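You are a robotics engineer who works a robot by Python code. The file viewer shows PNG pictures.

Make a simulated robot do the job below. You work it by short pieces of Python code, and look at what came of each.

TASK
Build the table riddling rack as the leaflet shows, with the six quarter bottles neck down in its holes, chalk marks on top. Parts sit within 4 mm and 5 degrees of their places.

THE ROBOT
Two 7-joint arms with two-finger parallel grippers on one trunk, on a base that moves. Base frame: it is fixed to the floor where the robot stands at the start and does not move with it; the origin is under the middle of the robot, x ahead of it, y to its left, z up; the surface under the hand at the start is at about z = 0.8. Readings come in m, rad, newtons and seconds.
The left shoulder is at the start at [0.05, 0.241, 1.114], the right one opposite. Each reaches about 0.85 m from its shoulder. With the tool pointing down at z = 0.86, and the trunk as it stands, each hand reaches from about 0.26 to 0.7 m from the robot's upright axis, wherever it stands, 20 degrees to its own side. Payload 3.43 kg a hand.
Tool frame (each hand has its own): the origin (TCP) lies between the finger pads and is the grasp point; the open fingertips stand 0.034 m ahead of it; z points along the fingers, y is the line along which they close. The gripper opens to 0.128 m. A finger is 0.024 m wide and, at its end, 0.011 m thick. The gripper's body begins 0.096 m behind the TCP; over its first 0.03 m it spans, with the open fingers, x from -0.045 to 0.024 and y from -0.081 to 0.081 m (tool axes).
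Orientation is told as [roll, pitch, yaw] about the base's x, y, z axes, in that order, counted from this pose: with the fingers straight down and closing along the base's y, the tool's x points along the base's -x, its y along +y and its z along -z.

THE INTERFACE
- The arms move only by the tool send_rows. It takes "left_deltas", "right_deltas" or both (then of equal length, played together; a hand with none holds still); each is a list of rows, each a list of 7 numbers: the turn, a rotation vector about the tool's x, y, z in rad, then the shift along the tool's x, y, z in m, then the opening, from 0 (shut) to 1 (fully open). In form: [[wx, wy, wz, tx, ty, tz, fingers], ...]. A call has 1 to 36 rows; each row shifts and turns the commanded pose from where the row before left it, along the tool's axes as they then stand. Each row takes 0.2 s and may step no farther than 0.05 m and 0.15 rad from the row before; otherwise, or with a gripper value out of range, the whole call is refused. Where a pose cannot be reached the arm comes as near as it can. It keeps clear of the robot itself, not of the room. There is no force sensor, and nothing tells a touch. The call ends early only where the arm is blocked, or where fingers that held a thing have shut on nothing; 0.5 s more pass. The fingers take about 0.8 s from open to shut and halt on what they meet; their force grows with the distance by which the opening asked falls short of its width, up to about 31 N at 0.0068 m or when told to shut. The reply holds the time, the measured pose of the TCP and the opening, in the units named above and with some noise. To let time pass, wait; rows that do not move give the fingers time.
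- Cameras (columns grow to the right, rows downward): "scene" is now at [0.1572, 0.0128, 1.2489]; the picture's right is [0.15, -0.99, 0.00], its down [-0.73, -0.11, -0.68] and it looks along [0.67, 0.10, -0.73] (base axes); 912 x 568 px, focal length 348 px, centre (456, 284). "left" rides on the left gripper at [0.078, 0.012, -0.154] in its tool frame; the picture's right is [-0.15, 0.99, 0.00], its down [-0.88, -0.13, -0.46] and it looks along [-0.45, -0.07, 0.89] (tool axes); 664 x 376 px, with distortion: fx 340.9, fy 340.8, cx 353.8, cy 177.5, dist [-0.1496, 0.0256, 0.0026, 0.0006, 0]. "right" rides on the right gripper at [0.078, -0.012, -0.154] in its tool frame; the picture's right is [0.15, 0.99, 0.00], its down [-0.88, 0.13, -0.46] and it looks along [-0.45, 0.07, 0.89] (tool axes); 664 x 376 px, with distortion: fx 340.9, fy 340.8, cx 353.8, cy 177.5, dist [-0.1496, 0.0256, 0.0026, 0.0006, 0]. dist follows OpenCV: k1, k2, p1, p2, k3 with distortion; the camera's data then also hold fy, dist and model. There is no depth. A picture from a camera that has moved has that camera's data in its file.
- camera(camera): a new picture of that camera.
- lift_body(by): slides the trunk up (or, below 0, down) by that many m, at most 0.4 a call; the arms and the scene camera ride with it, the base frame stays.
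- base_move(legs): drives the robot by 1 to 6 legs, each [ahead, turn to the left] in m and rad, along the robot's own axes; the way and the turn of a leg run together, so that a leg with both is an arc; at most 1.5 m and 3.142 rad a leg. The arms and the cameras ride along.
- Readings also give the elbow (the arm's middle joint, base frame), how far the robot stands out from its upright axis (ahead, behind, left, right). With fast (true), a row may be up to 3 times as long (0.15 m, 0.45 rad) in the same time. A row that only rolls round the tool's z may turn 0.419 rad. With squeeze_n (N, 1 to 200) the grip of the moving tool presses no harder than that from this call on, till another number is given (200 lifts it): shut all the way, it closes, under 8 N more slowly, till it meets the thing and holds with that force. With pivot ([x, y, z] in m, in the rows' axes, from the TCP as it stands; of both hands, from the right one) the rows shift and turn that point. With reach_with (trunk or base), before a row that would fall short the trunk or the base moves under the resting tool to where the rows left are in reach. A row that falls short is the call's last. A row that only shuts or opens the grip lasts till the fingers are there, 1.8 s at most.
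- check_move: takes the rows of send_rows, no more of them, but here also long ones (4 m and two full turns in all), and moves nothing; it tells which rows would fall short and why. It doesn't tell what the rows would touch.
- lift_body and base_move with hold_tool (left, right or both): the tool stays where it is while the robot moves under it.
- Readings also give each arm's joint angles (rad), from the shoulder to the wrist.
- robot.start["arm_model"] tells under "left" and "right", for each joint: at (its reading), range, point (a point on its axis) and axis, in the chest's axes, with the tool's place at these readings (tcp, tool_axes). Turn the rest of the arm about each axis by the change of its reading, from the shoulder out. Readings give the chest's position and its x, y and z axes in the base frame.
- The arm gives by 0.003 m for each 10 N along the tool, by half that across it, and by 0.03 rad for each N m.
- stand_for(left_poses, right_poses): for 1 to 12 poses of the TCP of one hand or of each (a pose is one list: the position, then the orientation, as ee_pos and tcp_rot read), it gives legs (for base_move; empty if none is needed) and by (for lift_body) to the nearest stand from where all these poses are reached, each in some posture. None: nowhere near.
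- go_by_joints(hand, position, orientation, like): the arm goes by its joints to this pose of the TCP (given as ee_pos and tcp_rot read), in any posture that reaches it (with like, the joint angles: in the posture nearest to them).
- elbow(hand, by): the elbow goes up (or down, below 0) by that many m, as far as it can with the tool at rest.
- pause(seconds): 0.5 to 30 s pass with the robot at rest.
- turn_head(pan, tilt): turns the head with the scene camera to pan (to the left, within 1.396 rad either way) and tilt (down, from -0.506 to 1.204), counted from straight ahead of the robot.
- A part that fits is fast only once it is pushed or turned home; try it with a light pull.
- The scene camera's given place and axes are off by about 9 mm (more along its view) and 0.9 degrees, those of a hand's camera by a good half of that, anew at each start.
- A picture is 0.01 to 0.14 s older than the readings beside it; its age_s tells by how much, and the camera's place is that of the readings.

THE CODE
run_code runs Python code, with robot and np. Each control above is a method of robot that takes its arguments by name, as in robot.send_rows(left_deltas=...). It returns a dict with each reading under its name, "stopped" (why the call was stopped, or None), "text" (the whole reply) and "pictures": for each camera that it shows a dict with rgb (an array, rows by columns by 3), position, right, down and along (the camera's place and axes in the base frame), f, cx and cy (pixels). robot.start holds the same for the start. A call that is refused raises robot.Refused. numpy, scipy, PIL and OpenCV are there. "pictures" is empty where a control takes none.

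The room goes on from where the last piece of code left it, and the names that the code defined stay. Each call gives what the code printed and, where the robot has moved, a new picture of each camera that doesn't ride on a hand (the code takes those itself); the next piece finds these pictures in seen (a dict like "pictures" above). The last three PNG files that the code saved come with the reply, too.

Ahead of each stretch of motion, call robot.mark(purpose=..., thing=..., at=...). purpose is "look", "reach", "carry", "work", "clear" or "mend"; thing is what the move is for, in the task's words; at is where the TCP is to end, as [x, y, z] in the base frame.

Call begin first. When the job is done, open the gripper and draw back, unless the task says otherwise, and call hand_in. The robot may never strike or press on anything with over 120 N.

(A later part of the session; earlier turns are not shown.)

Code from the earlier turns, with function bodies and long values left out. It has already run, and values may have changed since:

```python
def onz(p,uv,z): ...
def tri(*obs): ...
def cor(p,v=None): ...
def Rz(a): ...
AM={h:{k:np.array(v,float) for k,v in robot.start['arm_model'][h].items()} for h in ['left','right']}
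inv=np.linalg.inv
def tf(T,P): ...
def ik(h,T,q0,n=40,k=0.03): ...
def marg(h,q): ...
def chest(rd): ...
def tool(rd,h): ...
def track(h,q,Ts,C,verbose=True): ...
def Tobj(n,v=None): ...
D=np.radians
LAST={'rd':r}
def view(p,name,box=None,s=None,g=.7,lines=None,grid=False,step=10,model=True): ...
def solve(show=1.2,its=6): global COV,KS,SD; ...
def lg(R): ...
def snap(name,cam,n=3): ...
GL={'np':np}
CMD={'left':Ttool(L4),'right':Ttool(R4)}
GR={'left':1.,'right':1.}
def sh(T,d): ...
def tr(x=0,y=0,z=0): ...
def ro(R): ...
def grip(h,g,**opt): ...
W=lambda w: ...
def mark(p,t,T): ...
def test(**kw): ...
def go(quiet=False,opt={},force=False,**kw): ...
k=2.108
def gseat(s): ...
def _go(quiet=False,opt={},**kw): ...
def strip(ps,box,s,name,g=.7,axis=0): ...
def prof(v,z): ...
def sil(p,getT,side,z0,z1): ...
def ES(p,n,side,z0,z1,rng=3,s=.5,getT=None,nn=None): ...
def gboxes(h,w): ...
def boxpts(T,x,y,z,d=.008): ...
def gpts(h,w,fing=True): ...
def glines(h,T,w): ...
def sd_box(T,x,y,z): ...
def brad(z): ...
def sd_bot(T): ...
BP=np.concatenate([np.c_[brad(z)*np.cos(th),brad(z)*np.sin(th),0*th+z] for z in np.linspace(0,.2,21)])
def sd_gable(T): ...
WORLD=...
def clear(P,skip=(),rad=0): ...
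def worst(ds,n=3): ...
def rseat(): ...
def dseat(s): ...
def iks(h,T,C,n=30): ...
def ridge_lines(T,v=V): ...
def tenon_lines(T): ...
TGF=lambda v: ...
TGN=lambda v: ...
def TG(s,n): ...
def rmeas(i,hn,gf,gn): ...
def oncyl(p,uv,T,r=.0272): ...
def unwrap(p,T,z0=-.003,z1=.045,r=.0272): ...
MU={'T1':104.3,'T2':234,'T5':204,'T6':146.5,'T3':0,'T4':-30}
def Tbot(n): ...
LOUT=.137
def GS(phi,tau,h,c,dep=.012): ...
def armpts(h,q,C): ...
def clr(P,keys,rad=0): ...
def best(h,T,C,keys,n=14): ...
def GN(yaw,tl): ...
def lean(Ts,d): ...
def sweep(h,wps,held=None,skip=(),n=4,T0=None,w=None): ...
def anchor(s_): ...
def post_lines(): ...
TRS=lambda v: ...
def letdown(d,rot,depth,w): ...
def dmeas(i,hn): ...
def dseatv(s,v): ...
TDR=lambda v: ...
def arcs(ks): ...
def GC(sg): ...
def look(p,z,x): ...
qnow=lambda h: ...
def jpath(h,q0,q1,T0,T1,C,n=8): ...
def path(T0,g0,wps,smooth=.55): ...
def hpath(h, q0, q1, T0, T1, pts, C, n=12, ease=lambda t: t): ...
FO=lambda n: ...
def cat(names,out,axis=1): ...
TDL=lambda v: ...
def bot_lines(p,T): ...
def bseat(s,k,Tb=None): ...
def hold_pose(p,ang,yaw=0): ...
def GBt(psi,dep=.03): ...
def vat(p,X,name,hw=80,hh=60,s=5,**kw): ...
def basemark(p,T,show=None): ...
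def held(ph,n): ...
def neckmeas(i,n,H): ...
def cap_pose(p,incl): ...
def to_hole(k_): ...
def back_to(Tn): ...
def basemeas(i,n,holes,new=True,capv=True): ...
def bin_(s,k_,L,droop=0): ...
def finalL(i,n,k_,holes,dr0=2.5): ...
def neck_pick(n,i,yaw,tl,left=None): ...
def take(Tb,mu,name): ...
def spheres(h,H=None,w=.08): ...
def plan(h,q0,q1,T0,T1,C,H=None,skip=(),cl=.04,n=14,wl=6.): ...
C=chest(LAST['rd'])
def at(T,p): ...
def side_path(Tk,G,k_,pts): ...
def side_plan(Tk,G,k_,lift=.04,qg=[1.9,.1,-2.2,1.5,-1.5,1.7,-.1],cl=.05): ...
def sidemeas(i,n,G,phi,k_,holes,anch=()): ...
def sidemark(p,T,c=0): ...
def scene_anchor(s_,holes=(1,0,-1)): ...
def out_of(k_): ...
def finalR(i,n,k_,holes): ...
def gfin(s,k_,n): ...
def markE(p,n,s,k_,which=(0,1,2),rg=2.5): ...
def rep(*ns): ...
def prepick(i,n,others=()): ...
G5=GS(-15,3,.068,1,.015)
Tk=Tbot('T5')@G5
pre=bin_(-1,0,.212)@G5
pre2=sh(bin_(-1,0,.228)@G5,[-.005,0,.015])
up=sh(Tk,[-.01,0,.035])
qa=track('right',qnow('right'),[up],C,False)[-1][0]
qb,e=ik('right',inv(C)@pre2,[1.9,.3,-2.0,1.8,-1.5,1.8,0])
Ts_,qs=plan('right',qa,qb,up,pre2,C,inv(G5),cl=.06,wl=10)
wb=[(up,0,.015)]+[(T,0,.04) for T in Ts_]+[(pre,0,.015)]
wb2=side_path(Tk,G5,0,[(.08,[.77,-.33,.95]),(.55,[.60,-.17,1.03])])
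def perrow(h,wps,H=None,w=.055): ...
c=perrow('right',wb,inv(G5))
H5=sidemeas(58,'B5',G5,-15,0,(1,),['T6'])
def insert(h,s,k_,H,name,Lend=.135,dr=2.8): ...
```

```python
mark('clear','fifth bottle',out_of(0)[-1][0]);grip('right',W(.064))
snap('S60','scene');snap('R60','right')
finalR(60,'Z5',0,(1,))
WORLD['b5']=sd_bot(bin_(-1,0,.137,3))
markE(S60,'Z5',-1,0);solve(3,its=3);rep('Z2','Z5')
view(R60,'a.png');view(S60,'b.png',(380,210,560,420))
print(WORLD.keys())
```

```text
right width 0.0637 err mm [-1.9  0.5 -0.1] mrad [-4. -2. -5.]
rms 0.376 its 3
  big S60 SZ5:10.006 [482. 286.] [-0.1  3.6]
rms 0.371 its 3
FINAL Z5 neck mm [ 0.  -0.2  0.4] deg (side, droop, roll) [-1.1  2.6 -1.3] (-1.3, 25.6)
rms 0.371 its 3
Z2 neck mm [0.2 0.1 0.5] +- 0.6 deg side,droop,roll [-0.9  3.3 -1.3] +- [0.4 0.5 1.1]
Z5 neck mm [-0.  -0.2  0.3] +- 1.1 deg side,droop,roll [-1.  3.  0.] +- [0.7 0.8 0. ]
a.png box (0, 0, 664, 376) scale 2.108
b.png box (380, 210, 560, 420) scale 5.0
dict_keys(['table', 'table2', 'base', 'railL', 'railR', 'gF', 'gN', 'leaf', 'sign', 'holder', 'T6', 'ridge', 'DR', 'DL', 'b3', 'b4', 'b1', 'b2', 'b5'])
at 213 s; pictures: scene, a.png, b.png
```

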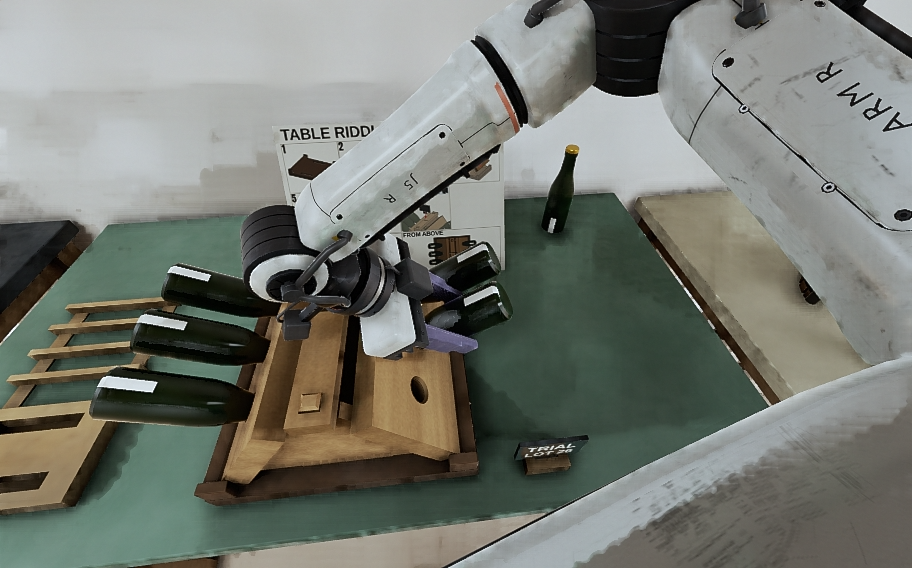

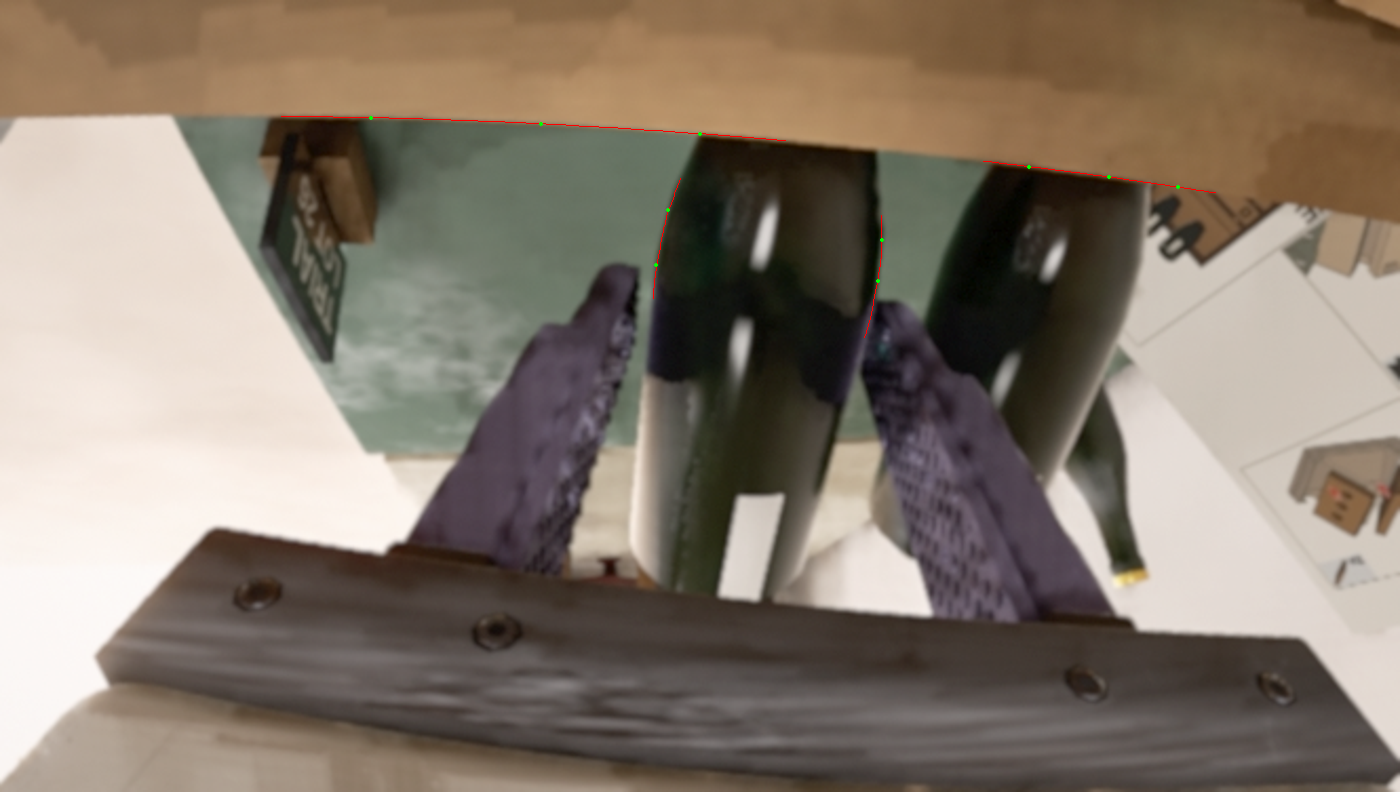

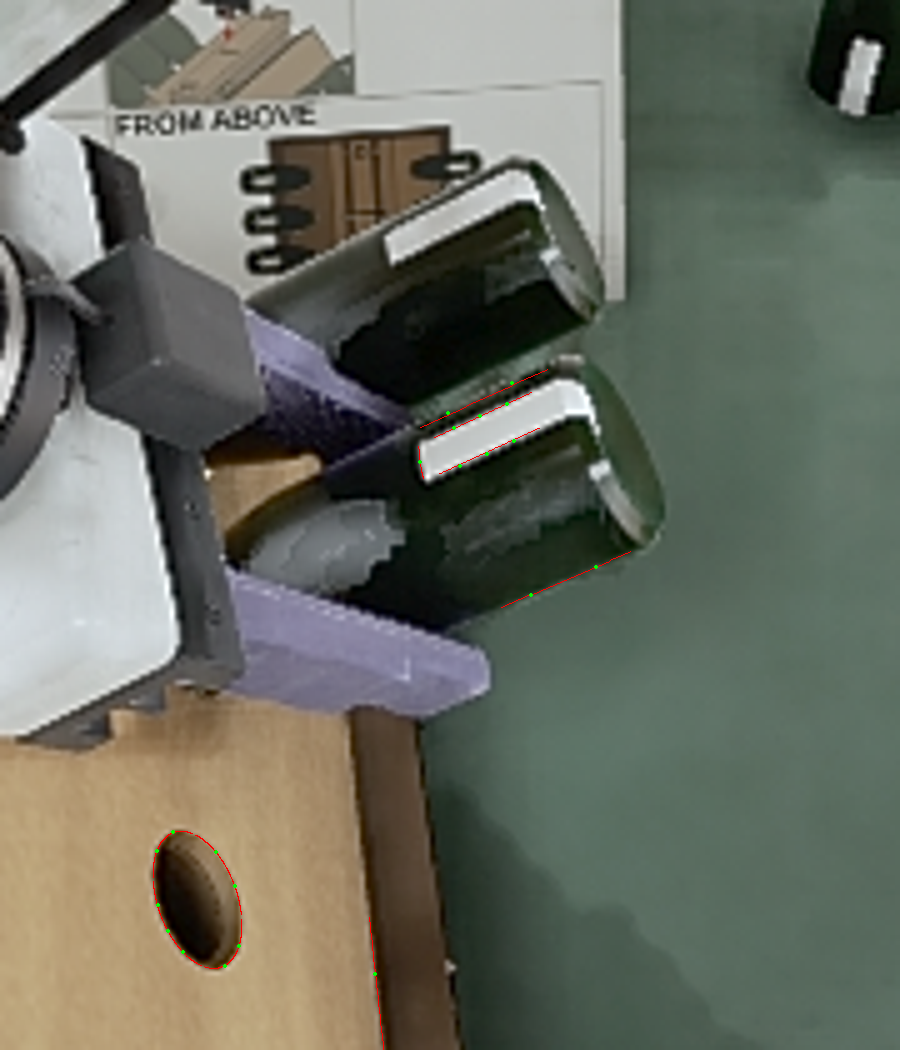

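```python
print(MU['T6'],Tobj('T6')[:3,3])
```

```text
146.5 [ 0.8735 -0.237   0.8032]
at 213 s; pictures: none, as the robot has not moved
```

```python
C=chest(LAST['rd'])
for phi in (8,12,15,20):
    G=GS(phi,3,.068,1,.015);Tk=Tbot('T6')@G;pre=sh(Tk@tr(0,0,-.10),[0,0,.03])
    print('phi',phi)
    q,e=ik('right',inv(C)@Tk,[0.6,0.7,-0.9,1.1,-0.9,-0.8,-1.1]);print(' pick',q.round(2),round(e,4),marg('right',q).min().round(2),worst([clear(tf(Tk,gpts('right',.085)),('T6',))],2))
    P,rad=armpts('right',q,C);print('   arm',worst([clear(P,('T6',),rad)],2))
    q,e=ik('right',inv(C)@pre,q);print(' pre',q.round(2),round(e,4),marg('right',q).min().round(2),worst([clear(tf(pre,gpts('right',.085)))],2))
    P,rad=armpts('right',q,C);print('   arm',worst([clear(P,('T6',),rad)],2))
    for L in (.228,.137):
        T=bin_(-1,-1,L)@G;q,e=ik('right',inv(C)@T,[1.9,0.1,-2.2,1.6,-0.9,1.6,0]);print(' place',L,q.round(2),round(e,4),marg('right',q).min().round(2),worst([clear(tf(T,gpts('right',.064)))],3))
print(AM['right']['range'].round(2))
```

```text
phi 8
 pick [ 0.6   0.62 -0.88  1.06 -0.85 -0.95 -1.18] 0.0 1.02 [('leaf', 14), ('table', 23)]
   arm [('table', 36), ('leaf', 94)]
 pre [ 0.4   0.76 -0.85  1.6  -0.77 -1.25 -1.38] 0.0 0.76 [('leaf', 45), ('b5', 45)]
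   arm [('b5', 49), ('b2', 53)]
 place 0.228 [ 2.12  0.23 -2.18  1.89 -0.95  1.66  0.07] 0.0 0.34 [('b5', 11), ('b2', 84), ('ridge', 89)]
 place 0.137 [ 1.94 -0.01 -2.17  1.62 -0.96  1.64  0.09] 0.0 0.36 [('b5', 4), ('ridge', 26), ('gN', 34)]
phi 12
 pick [ 0.58  0.67 -0.89  1.09 -0.87 -0.88 -1.14] 0.0 1.06 [('leaf', 23), ('table', 23)]
   arm [('table', 36), ('leaf', 105)]
 pre [ 0.37  0.83 -0.85  1.64 -0.77 -1.18 -1.33] 0.0 0.83 [('leaf', 52), ('table', 58)]
   arm [('b5', 67), ('table', 72)]
 place 0.228 [ 2.09  0.25 -2.18  1.85 -0.92  1.69  0.04] 0.0 0.32 [('b5', 11), ('b2', 82), ('ridge', 88)]
 place 0.137 [ 1.91  0.01 -2.17  1.58 -0.93  1.67  0.05] 0.0 0.34 [('b5', 3), ('ridge', 24), ('DR', 40)]
phi 15
 pick [ 0.57  0.71 -0.9   1.11 -0.9  -0.83 -1.11] 0.0 1.08 [('table', 23), ('leaf', 29)]
   arm [('table', 36), ('leaf', 113)]
 pre [ 0.35  0.89 -0.86  1.66 -0.78 -1.13 -1.28] 0.0 0.85 [('leaf', 58), ('table', 58)]
   arm [('table', 72), ('b5', 82)]
 place 0.228 [ 2.07  0.26 -2.18  1.81 -0.89  1.71  0.02] 0.0 0.3 [('b5', 10), ('b2', 78), ('ridge', 87)]
 place 0.137 [ 1.89  0.02 -2.17  1.54 -0.9   1.69  0.03] 0.0 0.32 [('b5', 2), ('ridge', 23), ('DR', 39)]
phi 20
 pick [ 0.56  0.76 -0.92  1.13 -0.96 -0.75 -1.02] 0.0 1.09 [('table', 23), ('leaf', 40)]
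   arm [('table', 36), ('leaf', 127)]
 pre [ 0.32  0.98 -0.87  1.68 -0.81 -1.03 -1.2 ] 0.0 0.83 [('table', 58), ('T6', 64)]
   arm [('table', 72), ('sign', 105)]
 place 0.228 [ 2.03  0.28 -2.18  1.75 -0.85  1.74 -0.02] 0.0 0.27 [('b5', 9), ('b2', 67), ('ridge', 84)]
 place 0.137 [ 1.86  0.04 -2.17  1.48 -0.86  1.72 -0.01] 0.0 0.29 [('b5', 0), ('ridge', 19), ('DR', 38)]
[[-1.15  2.97]
 [-0.4   2.57]
 [-2.57  2.57]
 [ 0.03  2.51]
 [-2.86  2.86]
 [-2.01  2.01]
 [-3.    3.  ]]
at 213 s; pictures: none, as the robot has not moved
```

```python
PH6=10;G6=GS(PH6,3,.068,1,.016);Tk=Tbot('T6')@G6;pre=sh(Tk@tr(0,0,-.09),[0,0,.025])
wo=out_of(0);qa=track('right',qnow('right'),[w[0] for w in wo],C)[-1][0]
qb,e=ik('right',inv(C)@pre,[0.4,0.8,-0.85,1.6,-0.77,-1.2,-1.35]);print(qb.round(2),e)
Ts,Q=plan('right',qa,qb,wo[-1][0],pre,C,cl=.06,wl=10)
w6=wo+[(T,W(.08),.045) for T in Ts]
print(perrow('right',wo,None,.064));perrow('right',w6,None,.08);print(test(right=w6))
for q in Q:
    P,rad=armpts('right',q,C);print(q.round(2),worst([clear(P,(),rad)],1))
```

```text
[0.524 0.075 0.997] q [ 1.98  0.05 -2.07  1.75 -1.34  1.72  0.16] err 0.0 0.0 marg 0.28 5 elbow [ 0.49 -0.05  1.32]
[0.515 0.071 1.041] q [ 2.09  0.08 -2.03  1.8  -1.26  1.77  0.14] err 0.0 0.0 marg 0.24 5 elbow [ 0.48 -0.06  1.35]
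[ 0.4   0.78 -0.85  1.57 -0.78 -1.19 -1.34] 3.6662896552857777e-06
plan len 0.543 direct 0.398 cost 2.36 mid [[0.6, 0.08, 1.11], [0.65, 0.02, 1.12], [0.7, -0.09, 1.03]]
b5:5 b5:5 b5:6 b5:13 b5:25 b5:29
[ 5  5  6 13 25 29]
b2:0 b2:3 b2:11 b5:20 b5:31 b5:41 b5:53 b2:63 b2:67 b2:71 b2:74 b2:76 b2:80 b2:83 b2:86 b2:90 b2:93 b2:96 b2:98 b2:97 b2:95 b2:93 b2:89 b2:86 b2:84 b2:83 b2:87 b2:89 b2:89 b2:90 b2:82 b2:72 b2:64 b2:56 leaf:54 leaf:52 leaf:50 leaf:50
every row is in reach
[ 2.09  0.08 -2.03  1.8  -1.26  1.77  0.14] [('gN', 181)]
[ 2.04  0.28 -1.86  1.59 -1.17  1.78 -0.1 ] [('b5', 257)]
[ 1.96  0.48 -1.72  1.48 -1.07  1.71 -0.27] [('b5', 265)]
[ 1.84  0.68 -1.59  1.47 -0.96  1.57 -0.38] [('b2', 265)]
[ 1.7   0.87 -1.48  1.52 -0.84  1.37 -0.45] [('b2', 256)]
[ 1.54  1.06 -1.39  1.63 -0.72  1.13 -0.48] [('b2', 243)]
[ 1.37  1.22 -1.31  1.76 -0.61  0.85 -0.49] [('b2', 233)]
[ 1.19  1.35 -1.24  1.91 -0.52  0.55 -0.5 ] [('b2', 226)]
[ 1.02  1.44 -1.17  2.05 -0.44  0.23 -0.51] [('b5', 214)]
[ 0.85  1.49 -1.11  2.16 -0.4  -0.08 -0.54] [('b5', 198)]
[ 0.7   1.49 -1.06  2.22 -0.38 -0.37 -0.59] [('b5', 177)]
[ 0.57  1.42 -1.01  2.21 -0.4  -0.65 -0.69] [('b5', 153)]
[ 0.48  1.29 -0.96  2.11 -0.47 -0.88 -0.84] [('b5', 122)]
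[ 0.41  1.08 -0.91  1.91 -0.6  -1.07 -1.05] [('b5', 85)]
[ 0.4   0.78 -0.85  1.57 -0.78 -1.19 -1.34] [('b5', 64)]
at 213 s; pictures: scene
```

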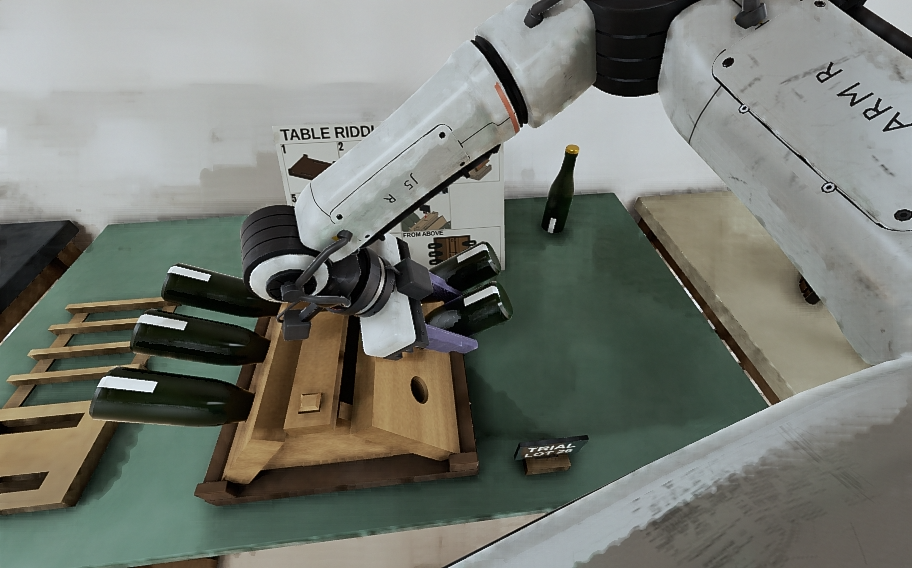

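```python
mark('clear','fifth bottle',wo[-1][0]);go(right=wo)
mark('reach','sixth bottle',Tk);go(right=w6[2:])
snap('S61','scene');snap('R61','right')
prepick(61,'T6');print(Tobj('T6')[:3,3])
view(R61,'a.png')
```

```text
right 6 rows [0.5136, 0.072, 1.042] w 0.0698 err mm [-0.9  1.3  1.3] mrad [-9. -3. -4.] q [ 2.1   0.07 -2.03  1.79 -1.24  1.76  0.14] elb [ 0.47 -0.06  1.35] chest z 1.2042
right 34 rows [0.7743, -0.1982, 0.9031] w 0.0807 err mm [-2.1 -3.4  1.3] mrad [-5.  0. -6.] q [ 0.63  0.88 -1.22  1.58 -0.64 -1.32 -1.18] elb [ 0.38 -0.3   1.04] chest z 1.2056
rms 0.372 its 3
T6 (146.6, 26.7)
[ 0.8732 -0.2372  0.8032]
a.png box (0, 0, 664, 376) scale 2.108
at 222 s; pictures: scene, a.png
```

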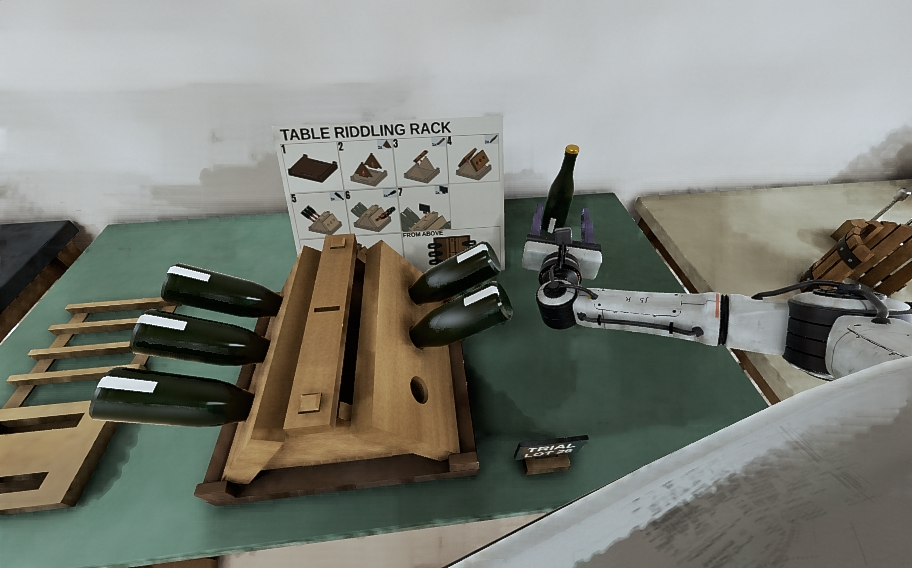

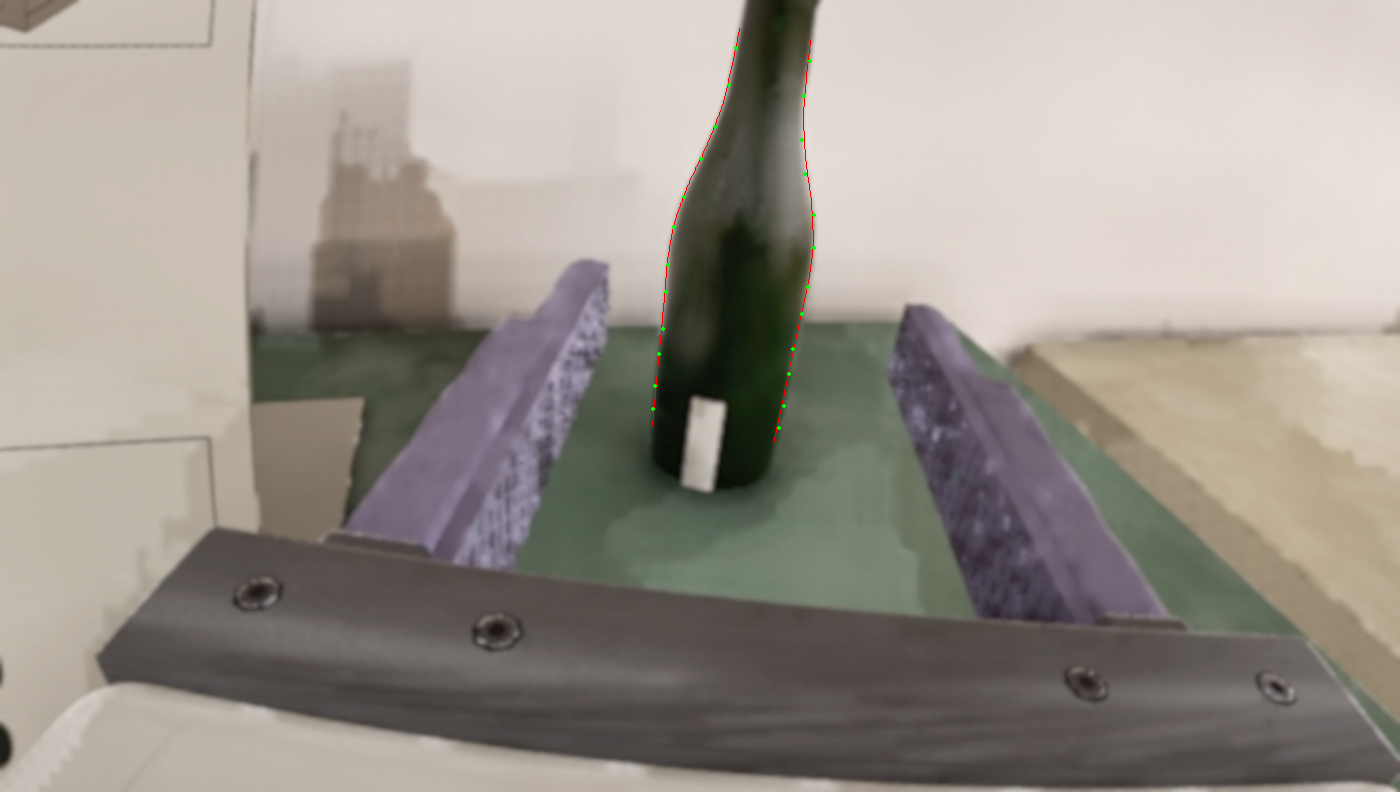

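```python
view(S61,'a.png',(470,100,610,290),grid=True,model=False)
```

```text
a.png box (470, 100, 610, 290) scale 5.526
at 222 s; pictures: a.png
```

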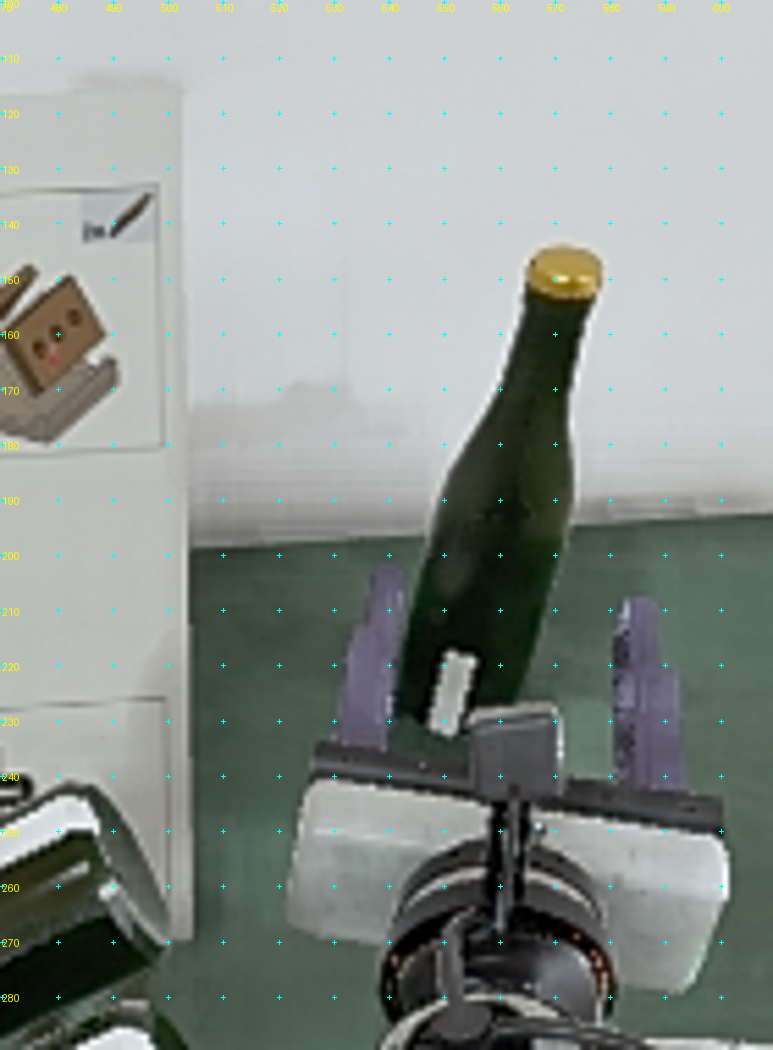

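```python
a,ea=tri((cor(S61),(499.3,225.7)),(cor(R61),(210/k,437/k)));b,eb=tri((cor(S61),(498.8,180.2)),(cor(R61),(211/k,45/k)));c=onz(cor(S61),(504.3,269.5),.803)
print(a,ea,b,eb,c)
u=(b-a)/np.linalg.norm(b-a);edge=c+np.outer(np.linspace(0,.3,61),u);print('model dist of edge',WORLD['leaf'](edge)[::10].round(3))
Tk=Tbot('T6')@G6
wa=[(sh(Tk@tr(0,0,-.045),[0,0,.004]),W(.078),.02),(Tk,W(.074),.012)]
from scipy.spatial.distance import cdist
print([round(cdist(tf(T,gpts('right',.08)),edge).min()*1e3) for T,g in path(CMD['right'],GR['right'],wa)])
perrow('right',wa,None,.074);print(test(right=wa))
```

```text
[ 0.7985 -0.0745  0.8848] [array([ 0. , -0.1]), array([-0.1,  0.6])] [ 0.8424 -0.0784  0.9635] [array([ 0.2, -0.2]), array([-0.7,  0.9])] [ 0.7499 -0.08    0.803 ]
model dist of edge [0.004 0.009 0.015 0.021 0.027 0.033 0.038]
[55, 47, 32, 24, 24, 23, 23, 23, 23]
T6:49 T6:36 T6:23 T6:15 T6:10 T6:10 T6:10 T6:10 T6:10
every row is in reach
at 222 s; pictures: scene
```

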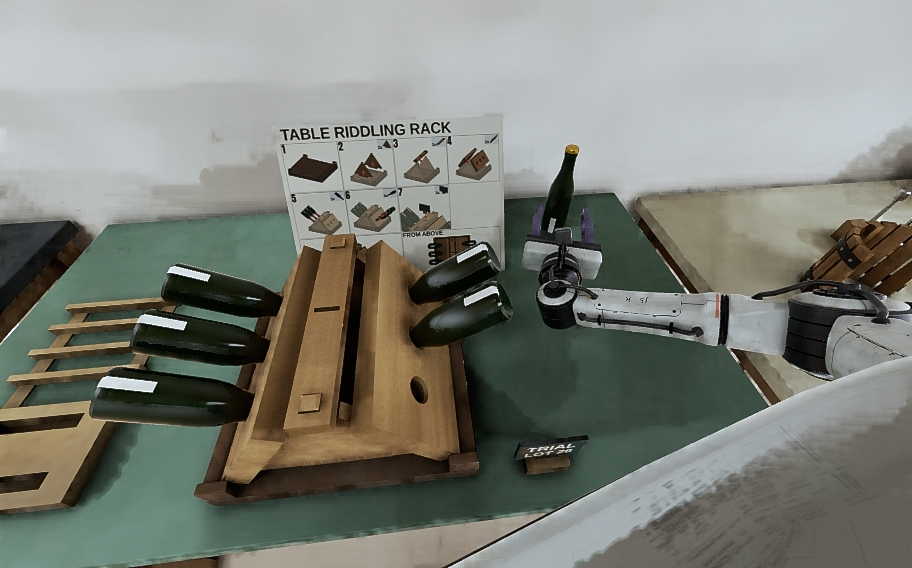

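```python
mark('reach','sixth bottle',Tk);go(right=wa);grip('right',0);del WORLD['T6']
C=chest(LAST['rd']);up=sh(CMD['right'],[-.01,-.012,.045])
qa=track('right',qnow('right'),[up],C)[-1][0]
pre2=sh(bin_(-1,-1,.228)@G6,[-.012,0,.012]);pre=bin_(-1,-1,.212)@G6
qb,e=ik('right',inv(C)@pre2,[2.1,0.24,-2.18,1.87,-0.93,1.67,0.05]);print(qb.round(2),e)
Ts,Q=plan('right',qa,qb,up,pre2,C,inv(G6),cl=.06,wl=10)
wc=[(up,0,.02)]+[(T,0,.04) for T in Ts]+[(pre,0,.008)]
perrow('right',wc,inv(G6));print(test(right=wc))
for q in Q:
    P,rad=armpts('right',q,C);print(q.round(2),worst([clear(P,(),rad)],1))
snap('R62','right');view(R62,'a.png',s=1.3,model=False)
```

```text
right 9 rows [0.8579, -0.2287, 0.873] w 0.0749 err mm [-0.7  2.2  1. ] mrad [-4.  6. -0.] q [ 0.74  0.72 -1.22  1.1  -0.69 -1.02 -1.06] elb [ 0.41 -0.26  1.03] chest z 1.2056
right width 0.0533 err mm [-0.4  1.8  1. ] mrad [-6.  3. -3.]
[ 0.849 -0.243  0.917] q [ 0.74  0.85 -1.17  1.29 -0.61 -1.05 -1.16] err 0.0 0.0 marg 0.96 5 elbow [ 0.4  -0.29  1.05]
[ 2.13  0.25 -2.15  1.9  -0.91  1.7   0.09] 1.5458590428535948e-05
plan len 0.647 direct 0.492 cost 2.5 mid [[0.77, -0.16, 1.02], [0.72, -0.05, 1.12], [0.56, 0.01, 1.13]]
table:5 table:21 table:40 table:63 leaf:81 leaf:73 leaf:65 leaf:64 leaf:73 leaf:87 leaf:105 b2:95 b2:85 b2:80 b2:77 b2:72 b2:65 b2:61 b2:62 b2:68 b5:66 b5:65 b5:69 b5:67 b5:60 b5:53 b5:44 b5:39 b5:35 b5:30 b5:28 b5:31 b5:28 b5:23 b5:17 b5:12 b5:9 b5:8
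every row is in reach
[ 0.74  0.85 -1.17  1.29 -0.61 -1.05 -1.16] [('table', 81)]
[ 0.71  1.03 -1.15  1.62 -0.5  -1.05 -1.24] [('b2', 98)]
[ 0.75  1.18 -1.17  1.84 -0.4  -0.96 -1.29] [('b2', 122)]
[ 0.84  1.3  -1.22  1.96 -0.32 -0.8  -1.3 ] [('b5', 147)]
[ 0.97  1.39 -1.3   2.01 -0.26 -0.58 -1.27] [('b5', 175)]
[ 1.13  1.44 -1.41  2.   -0.22 -0.31 -1.21] [('b5', 203)]
[ 1.31  1.46 -1.52  1.94 -0.19 -0.01 -1.13] [('b2', 229)]
[ 1.5   1.44 -1.65  1.86 -0.19  0.3  -1.03] [('b2', 251)]
[ 1.69  1.39 -1.77  1.77 -0.22  0.62 -0.9 ] [('b2', 267)]
[ 1.86  1.29 -1.89  1.68 -0.27  0.92 -0.76] [('b2', 276)]
[ 2.01  1.16 -2.    1.62 -0.34  1.19 -0.6 ] [('b2', 280)]
[ 2.12  0.99 -2.08  1.59 -0.44  1.42 -0.44] [('b2', 275)]
[ 2.19  0.79 -2.14  1.62 -0.57  1.59 -0.27] [('b2', 258)]
[ 2.19  0.54 -2.16  1.72 -0.72  1.69 -0.09] [('b2', 229)]
[ 2.13  0.25 -2.15  1.9  -0.91  1.7   0.09] [('ridge', 183)]
a.png box (0, 0, 664, 376) scale 1.3
at 225 s; pictures: scene, a.png
```

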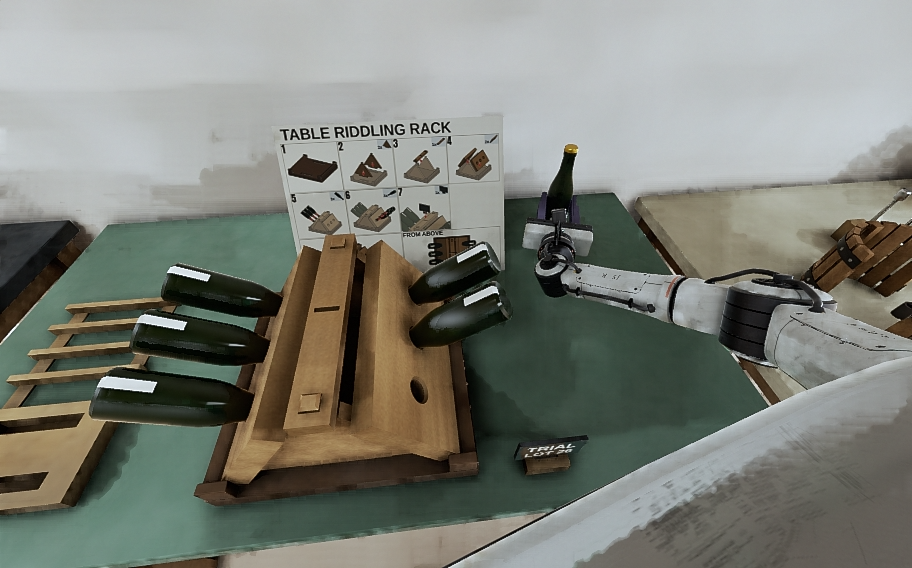

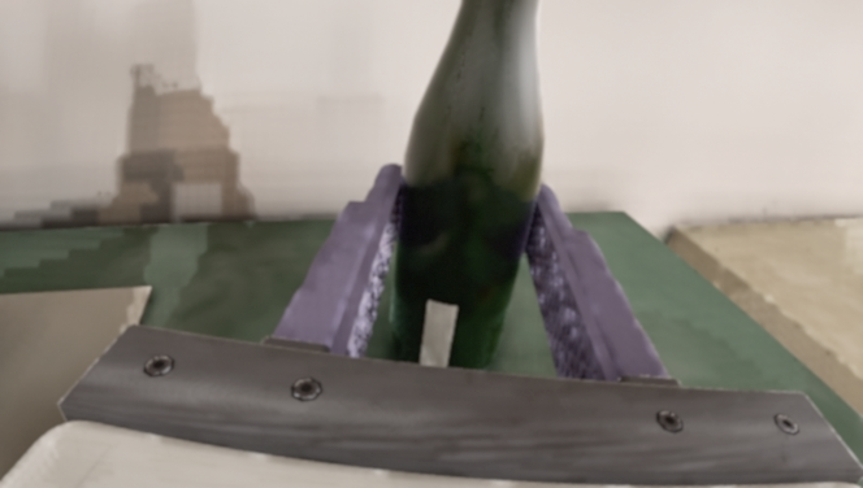

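```python
LP=np.array([e_+[0,y,0] for e_ in c+np.outer(np.linspace(0,.33,34),u) for y in np.linspace(0,.45,46)])
P=np.r_[gpts('right',.055),tf(inv(G6),BP)]
dl=[round(cdist(tf(T,P),LP).min()*1e3) for T,g in path(CMD['right'],GR['right'],wc)];print(dl);assert min(dl[3:])>35
mark('carry','sixth bottle',pre);go(right=wc)
snap('S63','scene');snap('R63','right')
H6=sidemeas(63,'B6',G6,PH6,-1,())
view(R63,'a.png');view(S63,'b.png',(370,230,660,490))
```

```text
[26, 34, 43, 57, 85, 73, 61, 54, 55, 65, 81, 100, 116, 133, 153, 173, 193, 200, 207, 215, 223, 231, 238, 245, 251, 257, 264, 271, 278, 285, 294, 304, 312, 311, 305, 299, 295, 294]
right 38 rows [0.4526, 0.0239, 1.0094] w 0.0533 err mm [-1.3  2.5 -0.4] mrad [5. 1. 3.] q [ 2.12  0.16 -2.23  1.83 -0.89  1.62  0.03] elb [ 0.48 -0.09  1.36] chest z 1.2065
rms 0.372 its 3
rms 0.372 its 3
B6_0=0.0001(0.8)  B6_1=0.0002(0.2)  B6_2=-0.0001(0.7)  B6_3=0.0001(3.4)  B6_4=-0.0052(5.8)  B6_5=0.0000(0.1)
mark (-1.1, 26.1) (1.2, 26.3)
cap vs hole off mm [  1.1  -1.7 -10.5] mrad [  3.9   0.7 -19.8]
a.png box (0, 0, 664, 376) scale 2.108
b.png box (370, 230, 660, 490) scale 4.038
at 234 s; pictures: scene, a.png, b.png
```

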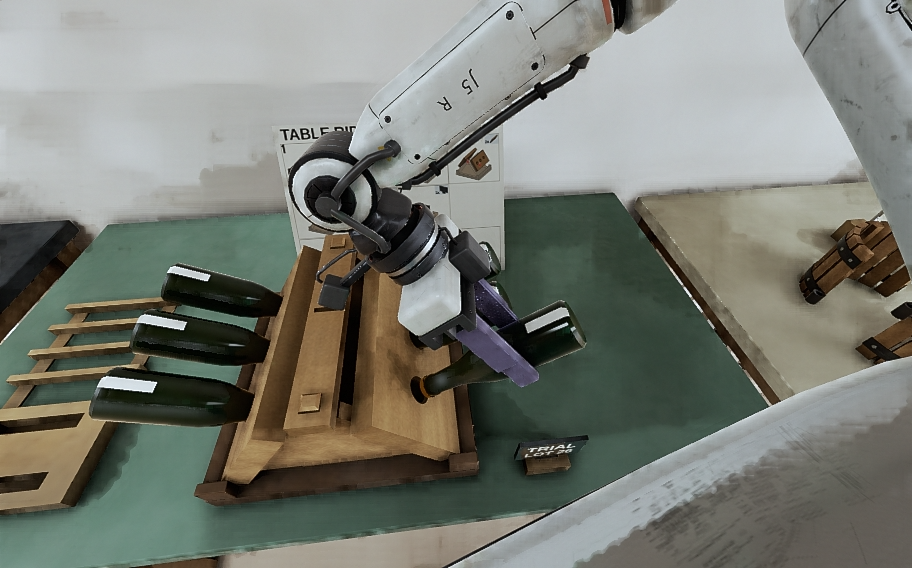

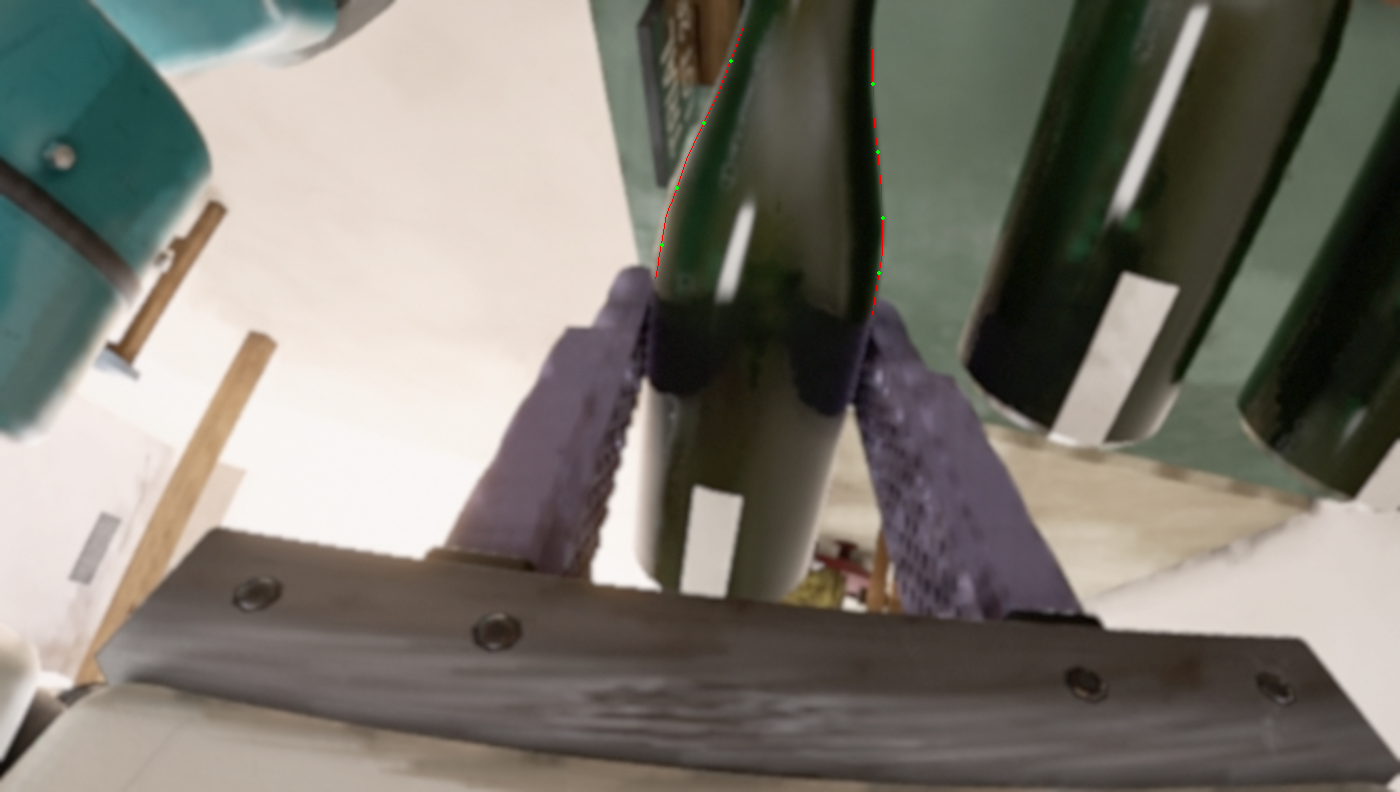

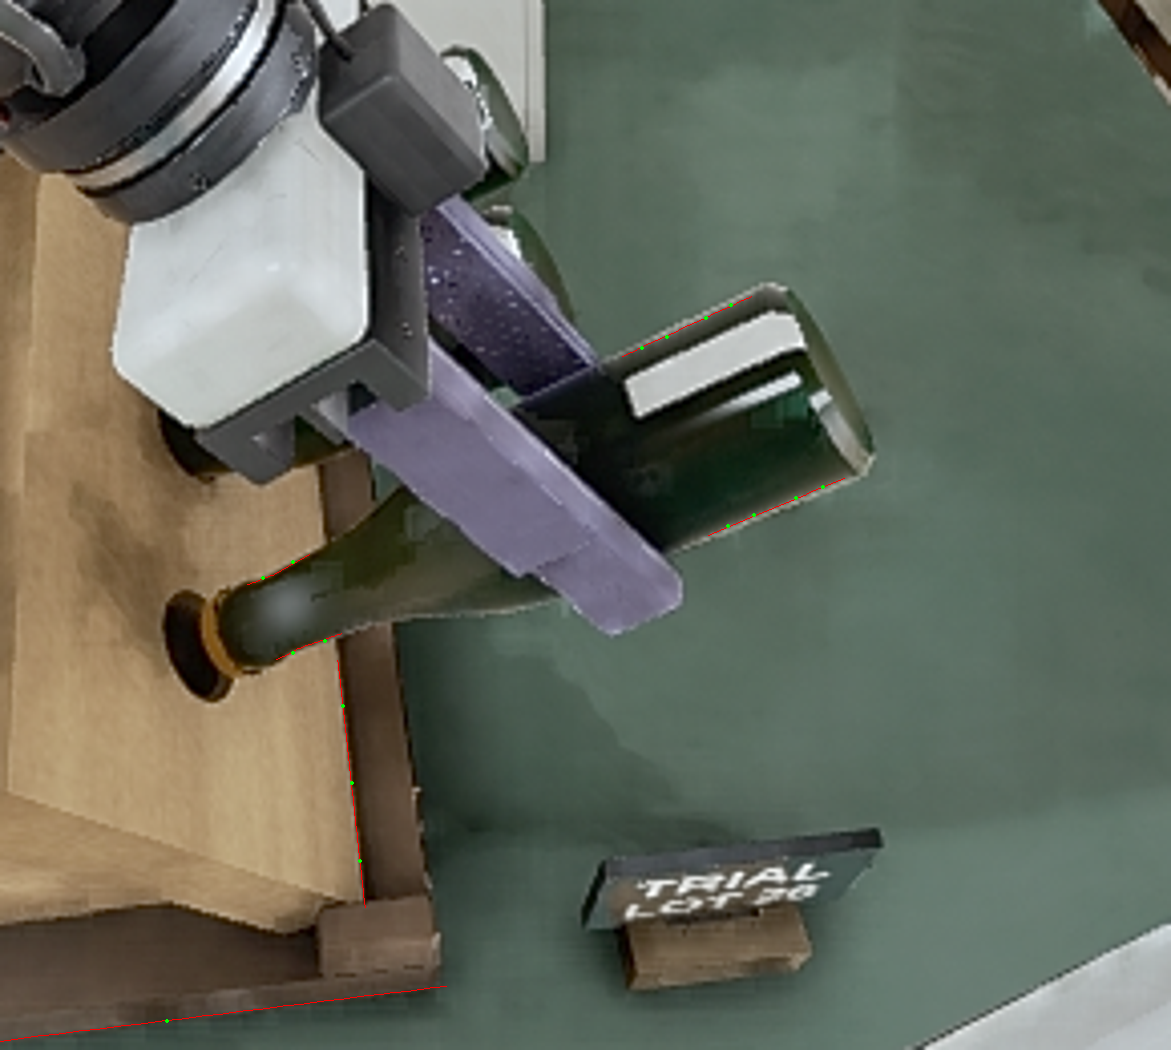

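```python
H6=H6@ro(Rz(D(.4)))
insert('right',-1,-1,H6,'sixth')
snap('S64','scene');snap('R64','right')
view(R64,'a.png',model=False);view(S64,'b.png',(340,230,630,490),model=False)
```

```text
hand [('b5', 7), ('ridge', 31), ('DR', 43), ('gN', 44)]
right 13 rows [0.4592, 0.0788, 0.9645] w 0.0533 err mm [ 0.6 -2.8  1.5] mrad [-2. -4.  3.] q [ 1.98  0.02 -2.21  1.65 -0.91  1.57  0.04] elb [ 0.49 -0.04  1.32] chest z 1.2067
seated at [-0.3  0.8 -1.2] [ 0.  -0.1 -0.3]
a.png box (0, 0, 664, 376) scale 2.108
b.png box (340, 230, 630, 490) scale 4.038
at 236 s; pictures: scene, a.png, b.png
```

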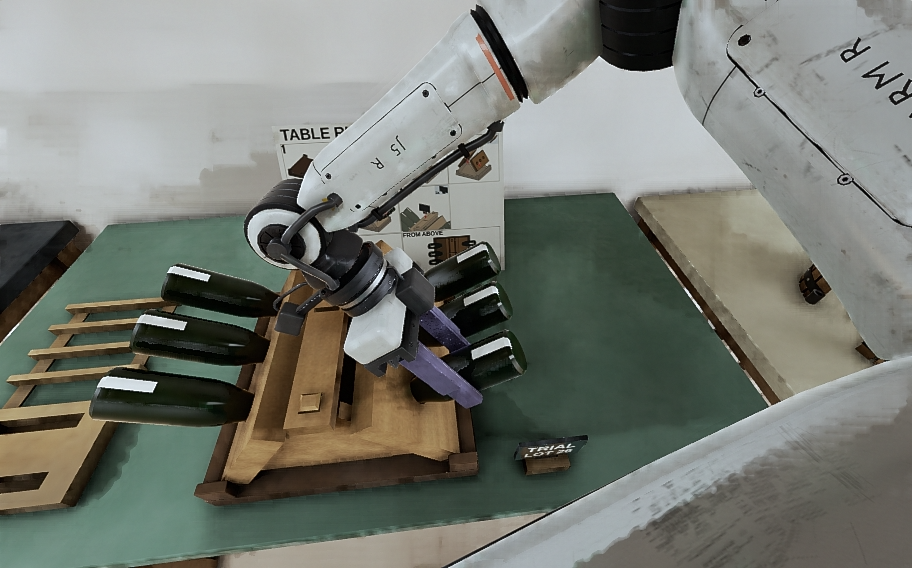

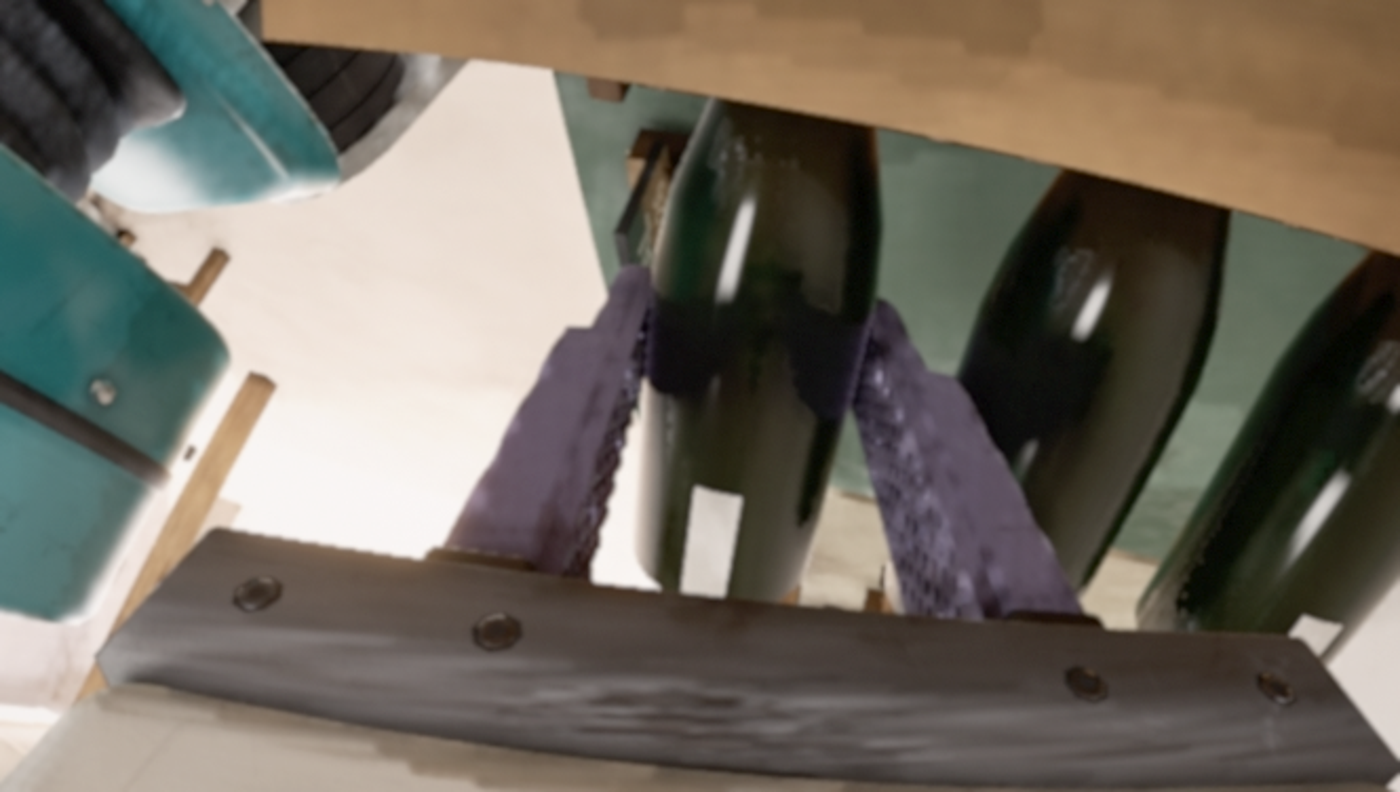

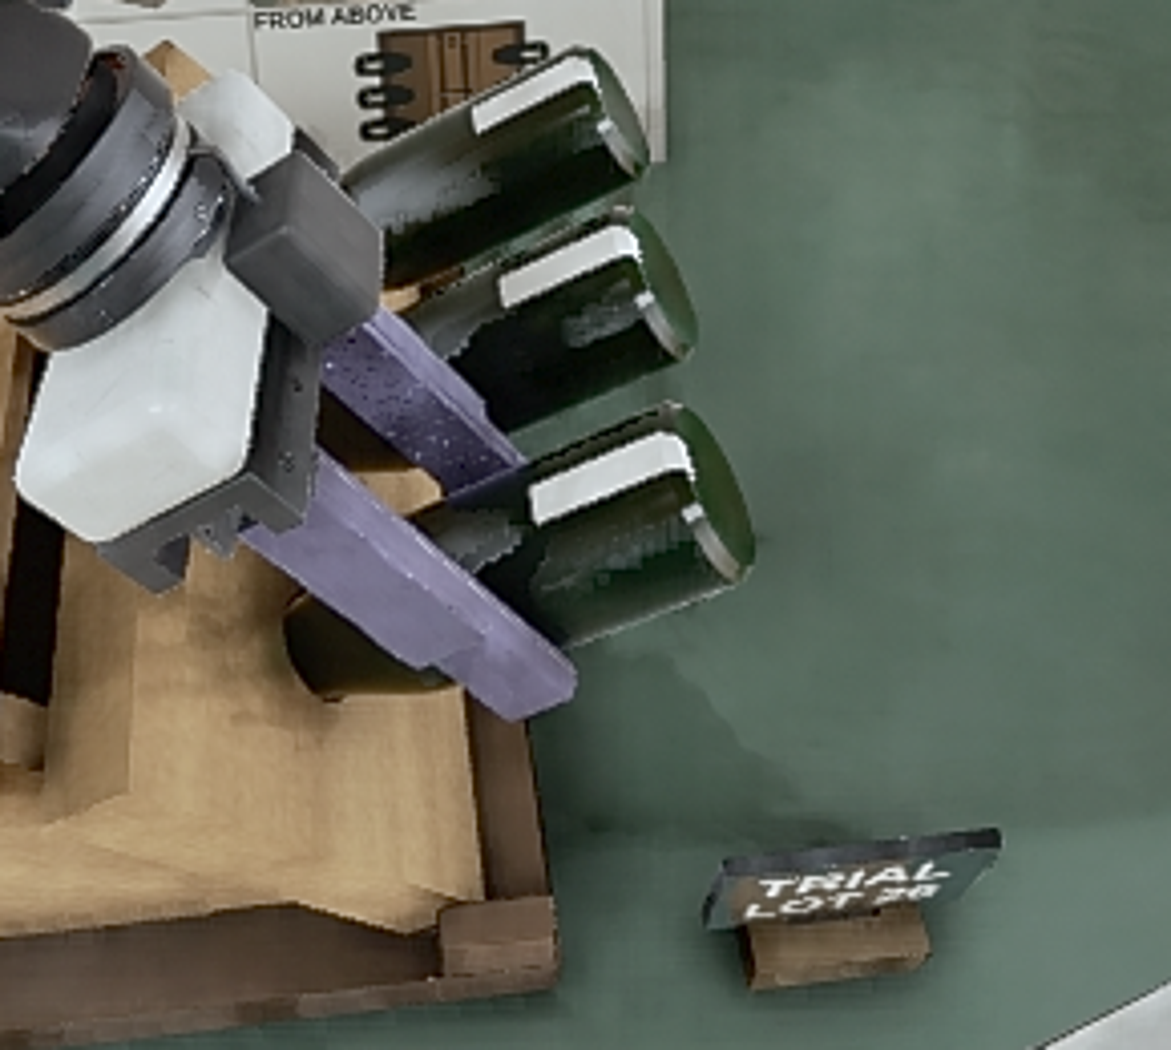

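```python
mark('clear','sixth bottle',out_of(-1)[-1][0]);grip('right',W(.061))
snap('S65','scene');snap('R65','right')
finalR(65,'Z6',-1,())
WORLD['b6']=sd_bot(bin_(-1,-1,.137,3))
markE(S65,'Z6',-1,-1);markE(S65,'Z5',-1,0);markE(R63,'Z5',-1,0,rg=4);solve(3,its=3);rep('Z2','Z5','Z6')
view(R65,'a.png');view(S65,'b.png',(340,230,630,490))
```

```text
right width 0.0608 err mm [-0.4 -2.4 -1.9] mrad [-9. -2.  5.]
rms 0.371 its 3
rms 0.371 its 3
FINAL Z6 neck mm [-0.1  0.1 -1. ] deg (side, droop, roll) [-0.   3.2 -0.2] (-0.2, 25.7)
rms 0.371 its 3
Z2 neck mm [0.2 0.2 0.4] +- 0.6 deg side,droop,roll [-0.9  3.2 -1.1] +- [0.4 0.5 1.1]
Z5 neck mm [-0.  -0.2 -0. ] +- 0.7 deg side,droop,roll [-0.9  3.2  0. ] +- [0.4 0.6 0. ]
Z6 neck mm [-0.   0.1 -1. ] +- 1.0 deg side,droop,roll [ 0.1  3.1 -0. ] +- [0.5 0.8 0. ]
a.png box (0, 0, 664, 376) scale 2.108
b.png box (340, 230, 630, 490) scale 4.038
at 237 s; pictures: scene, a.png, b.png
```

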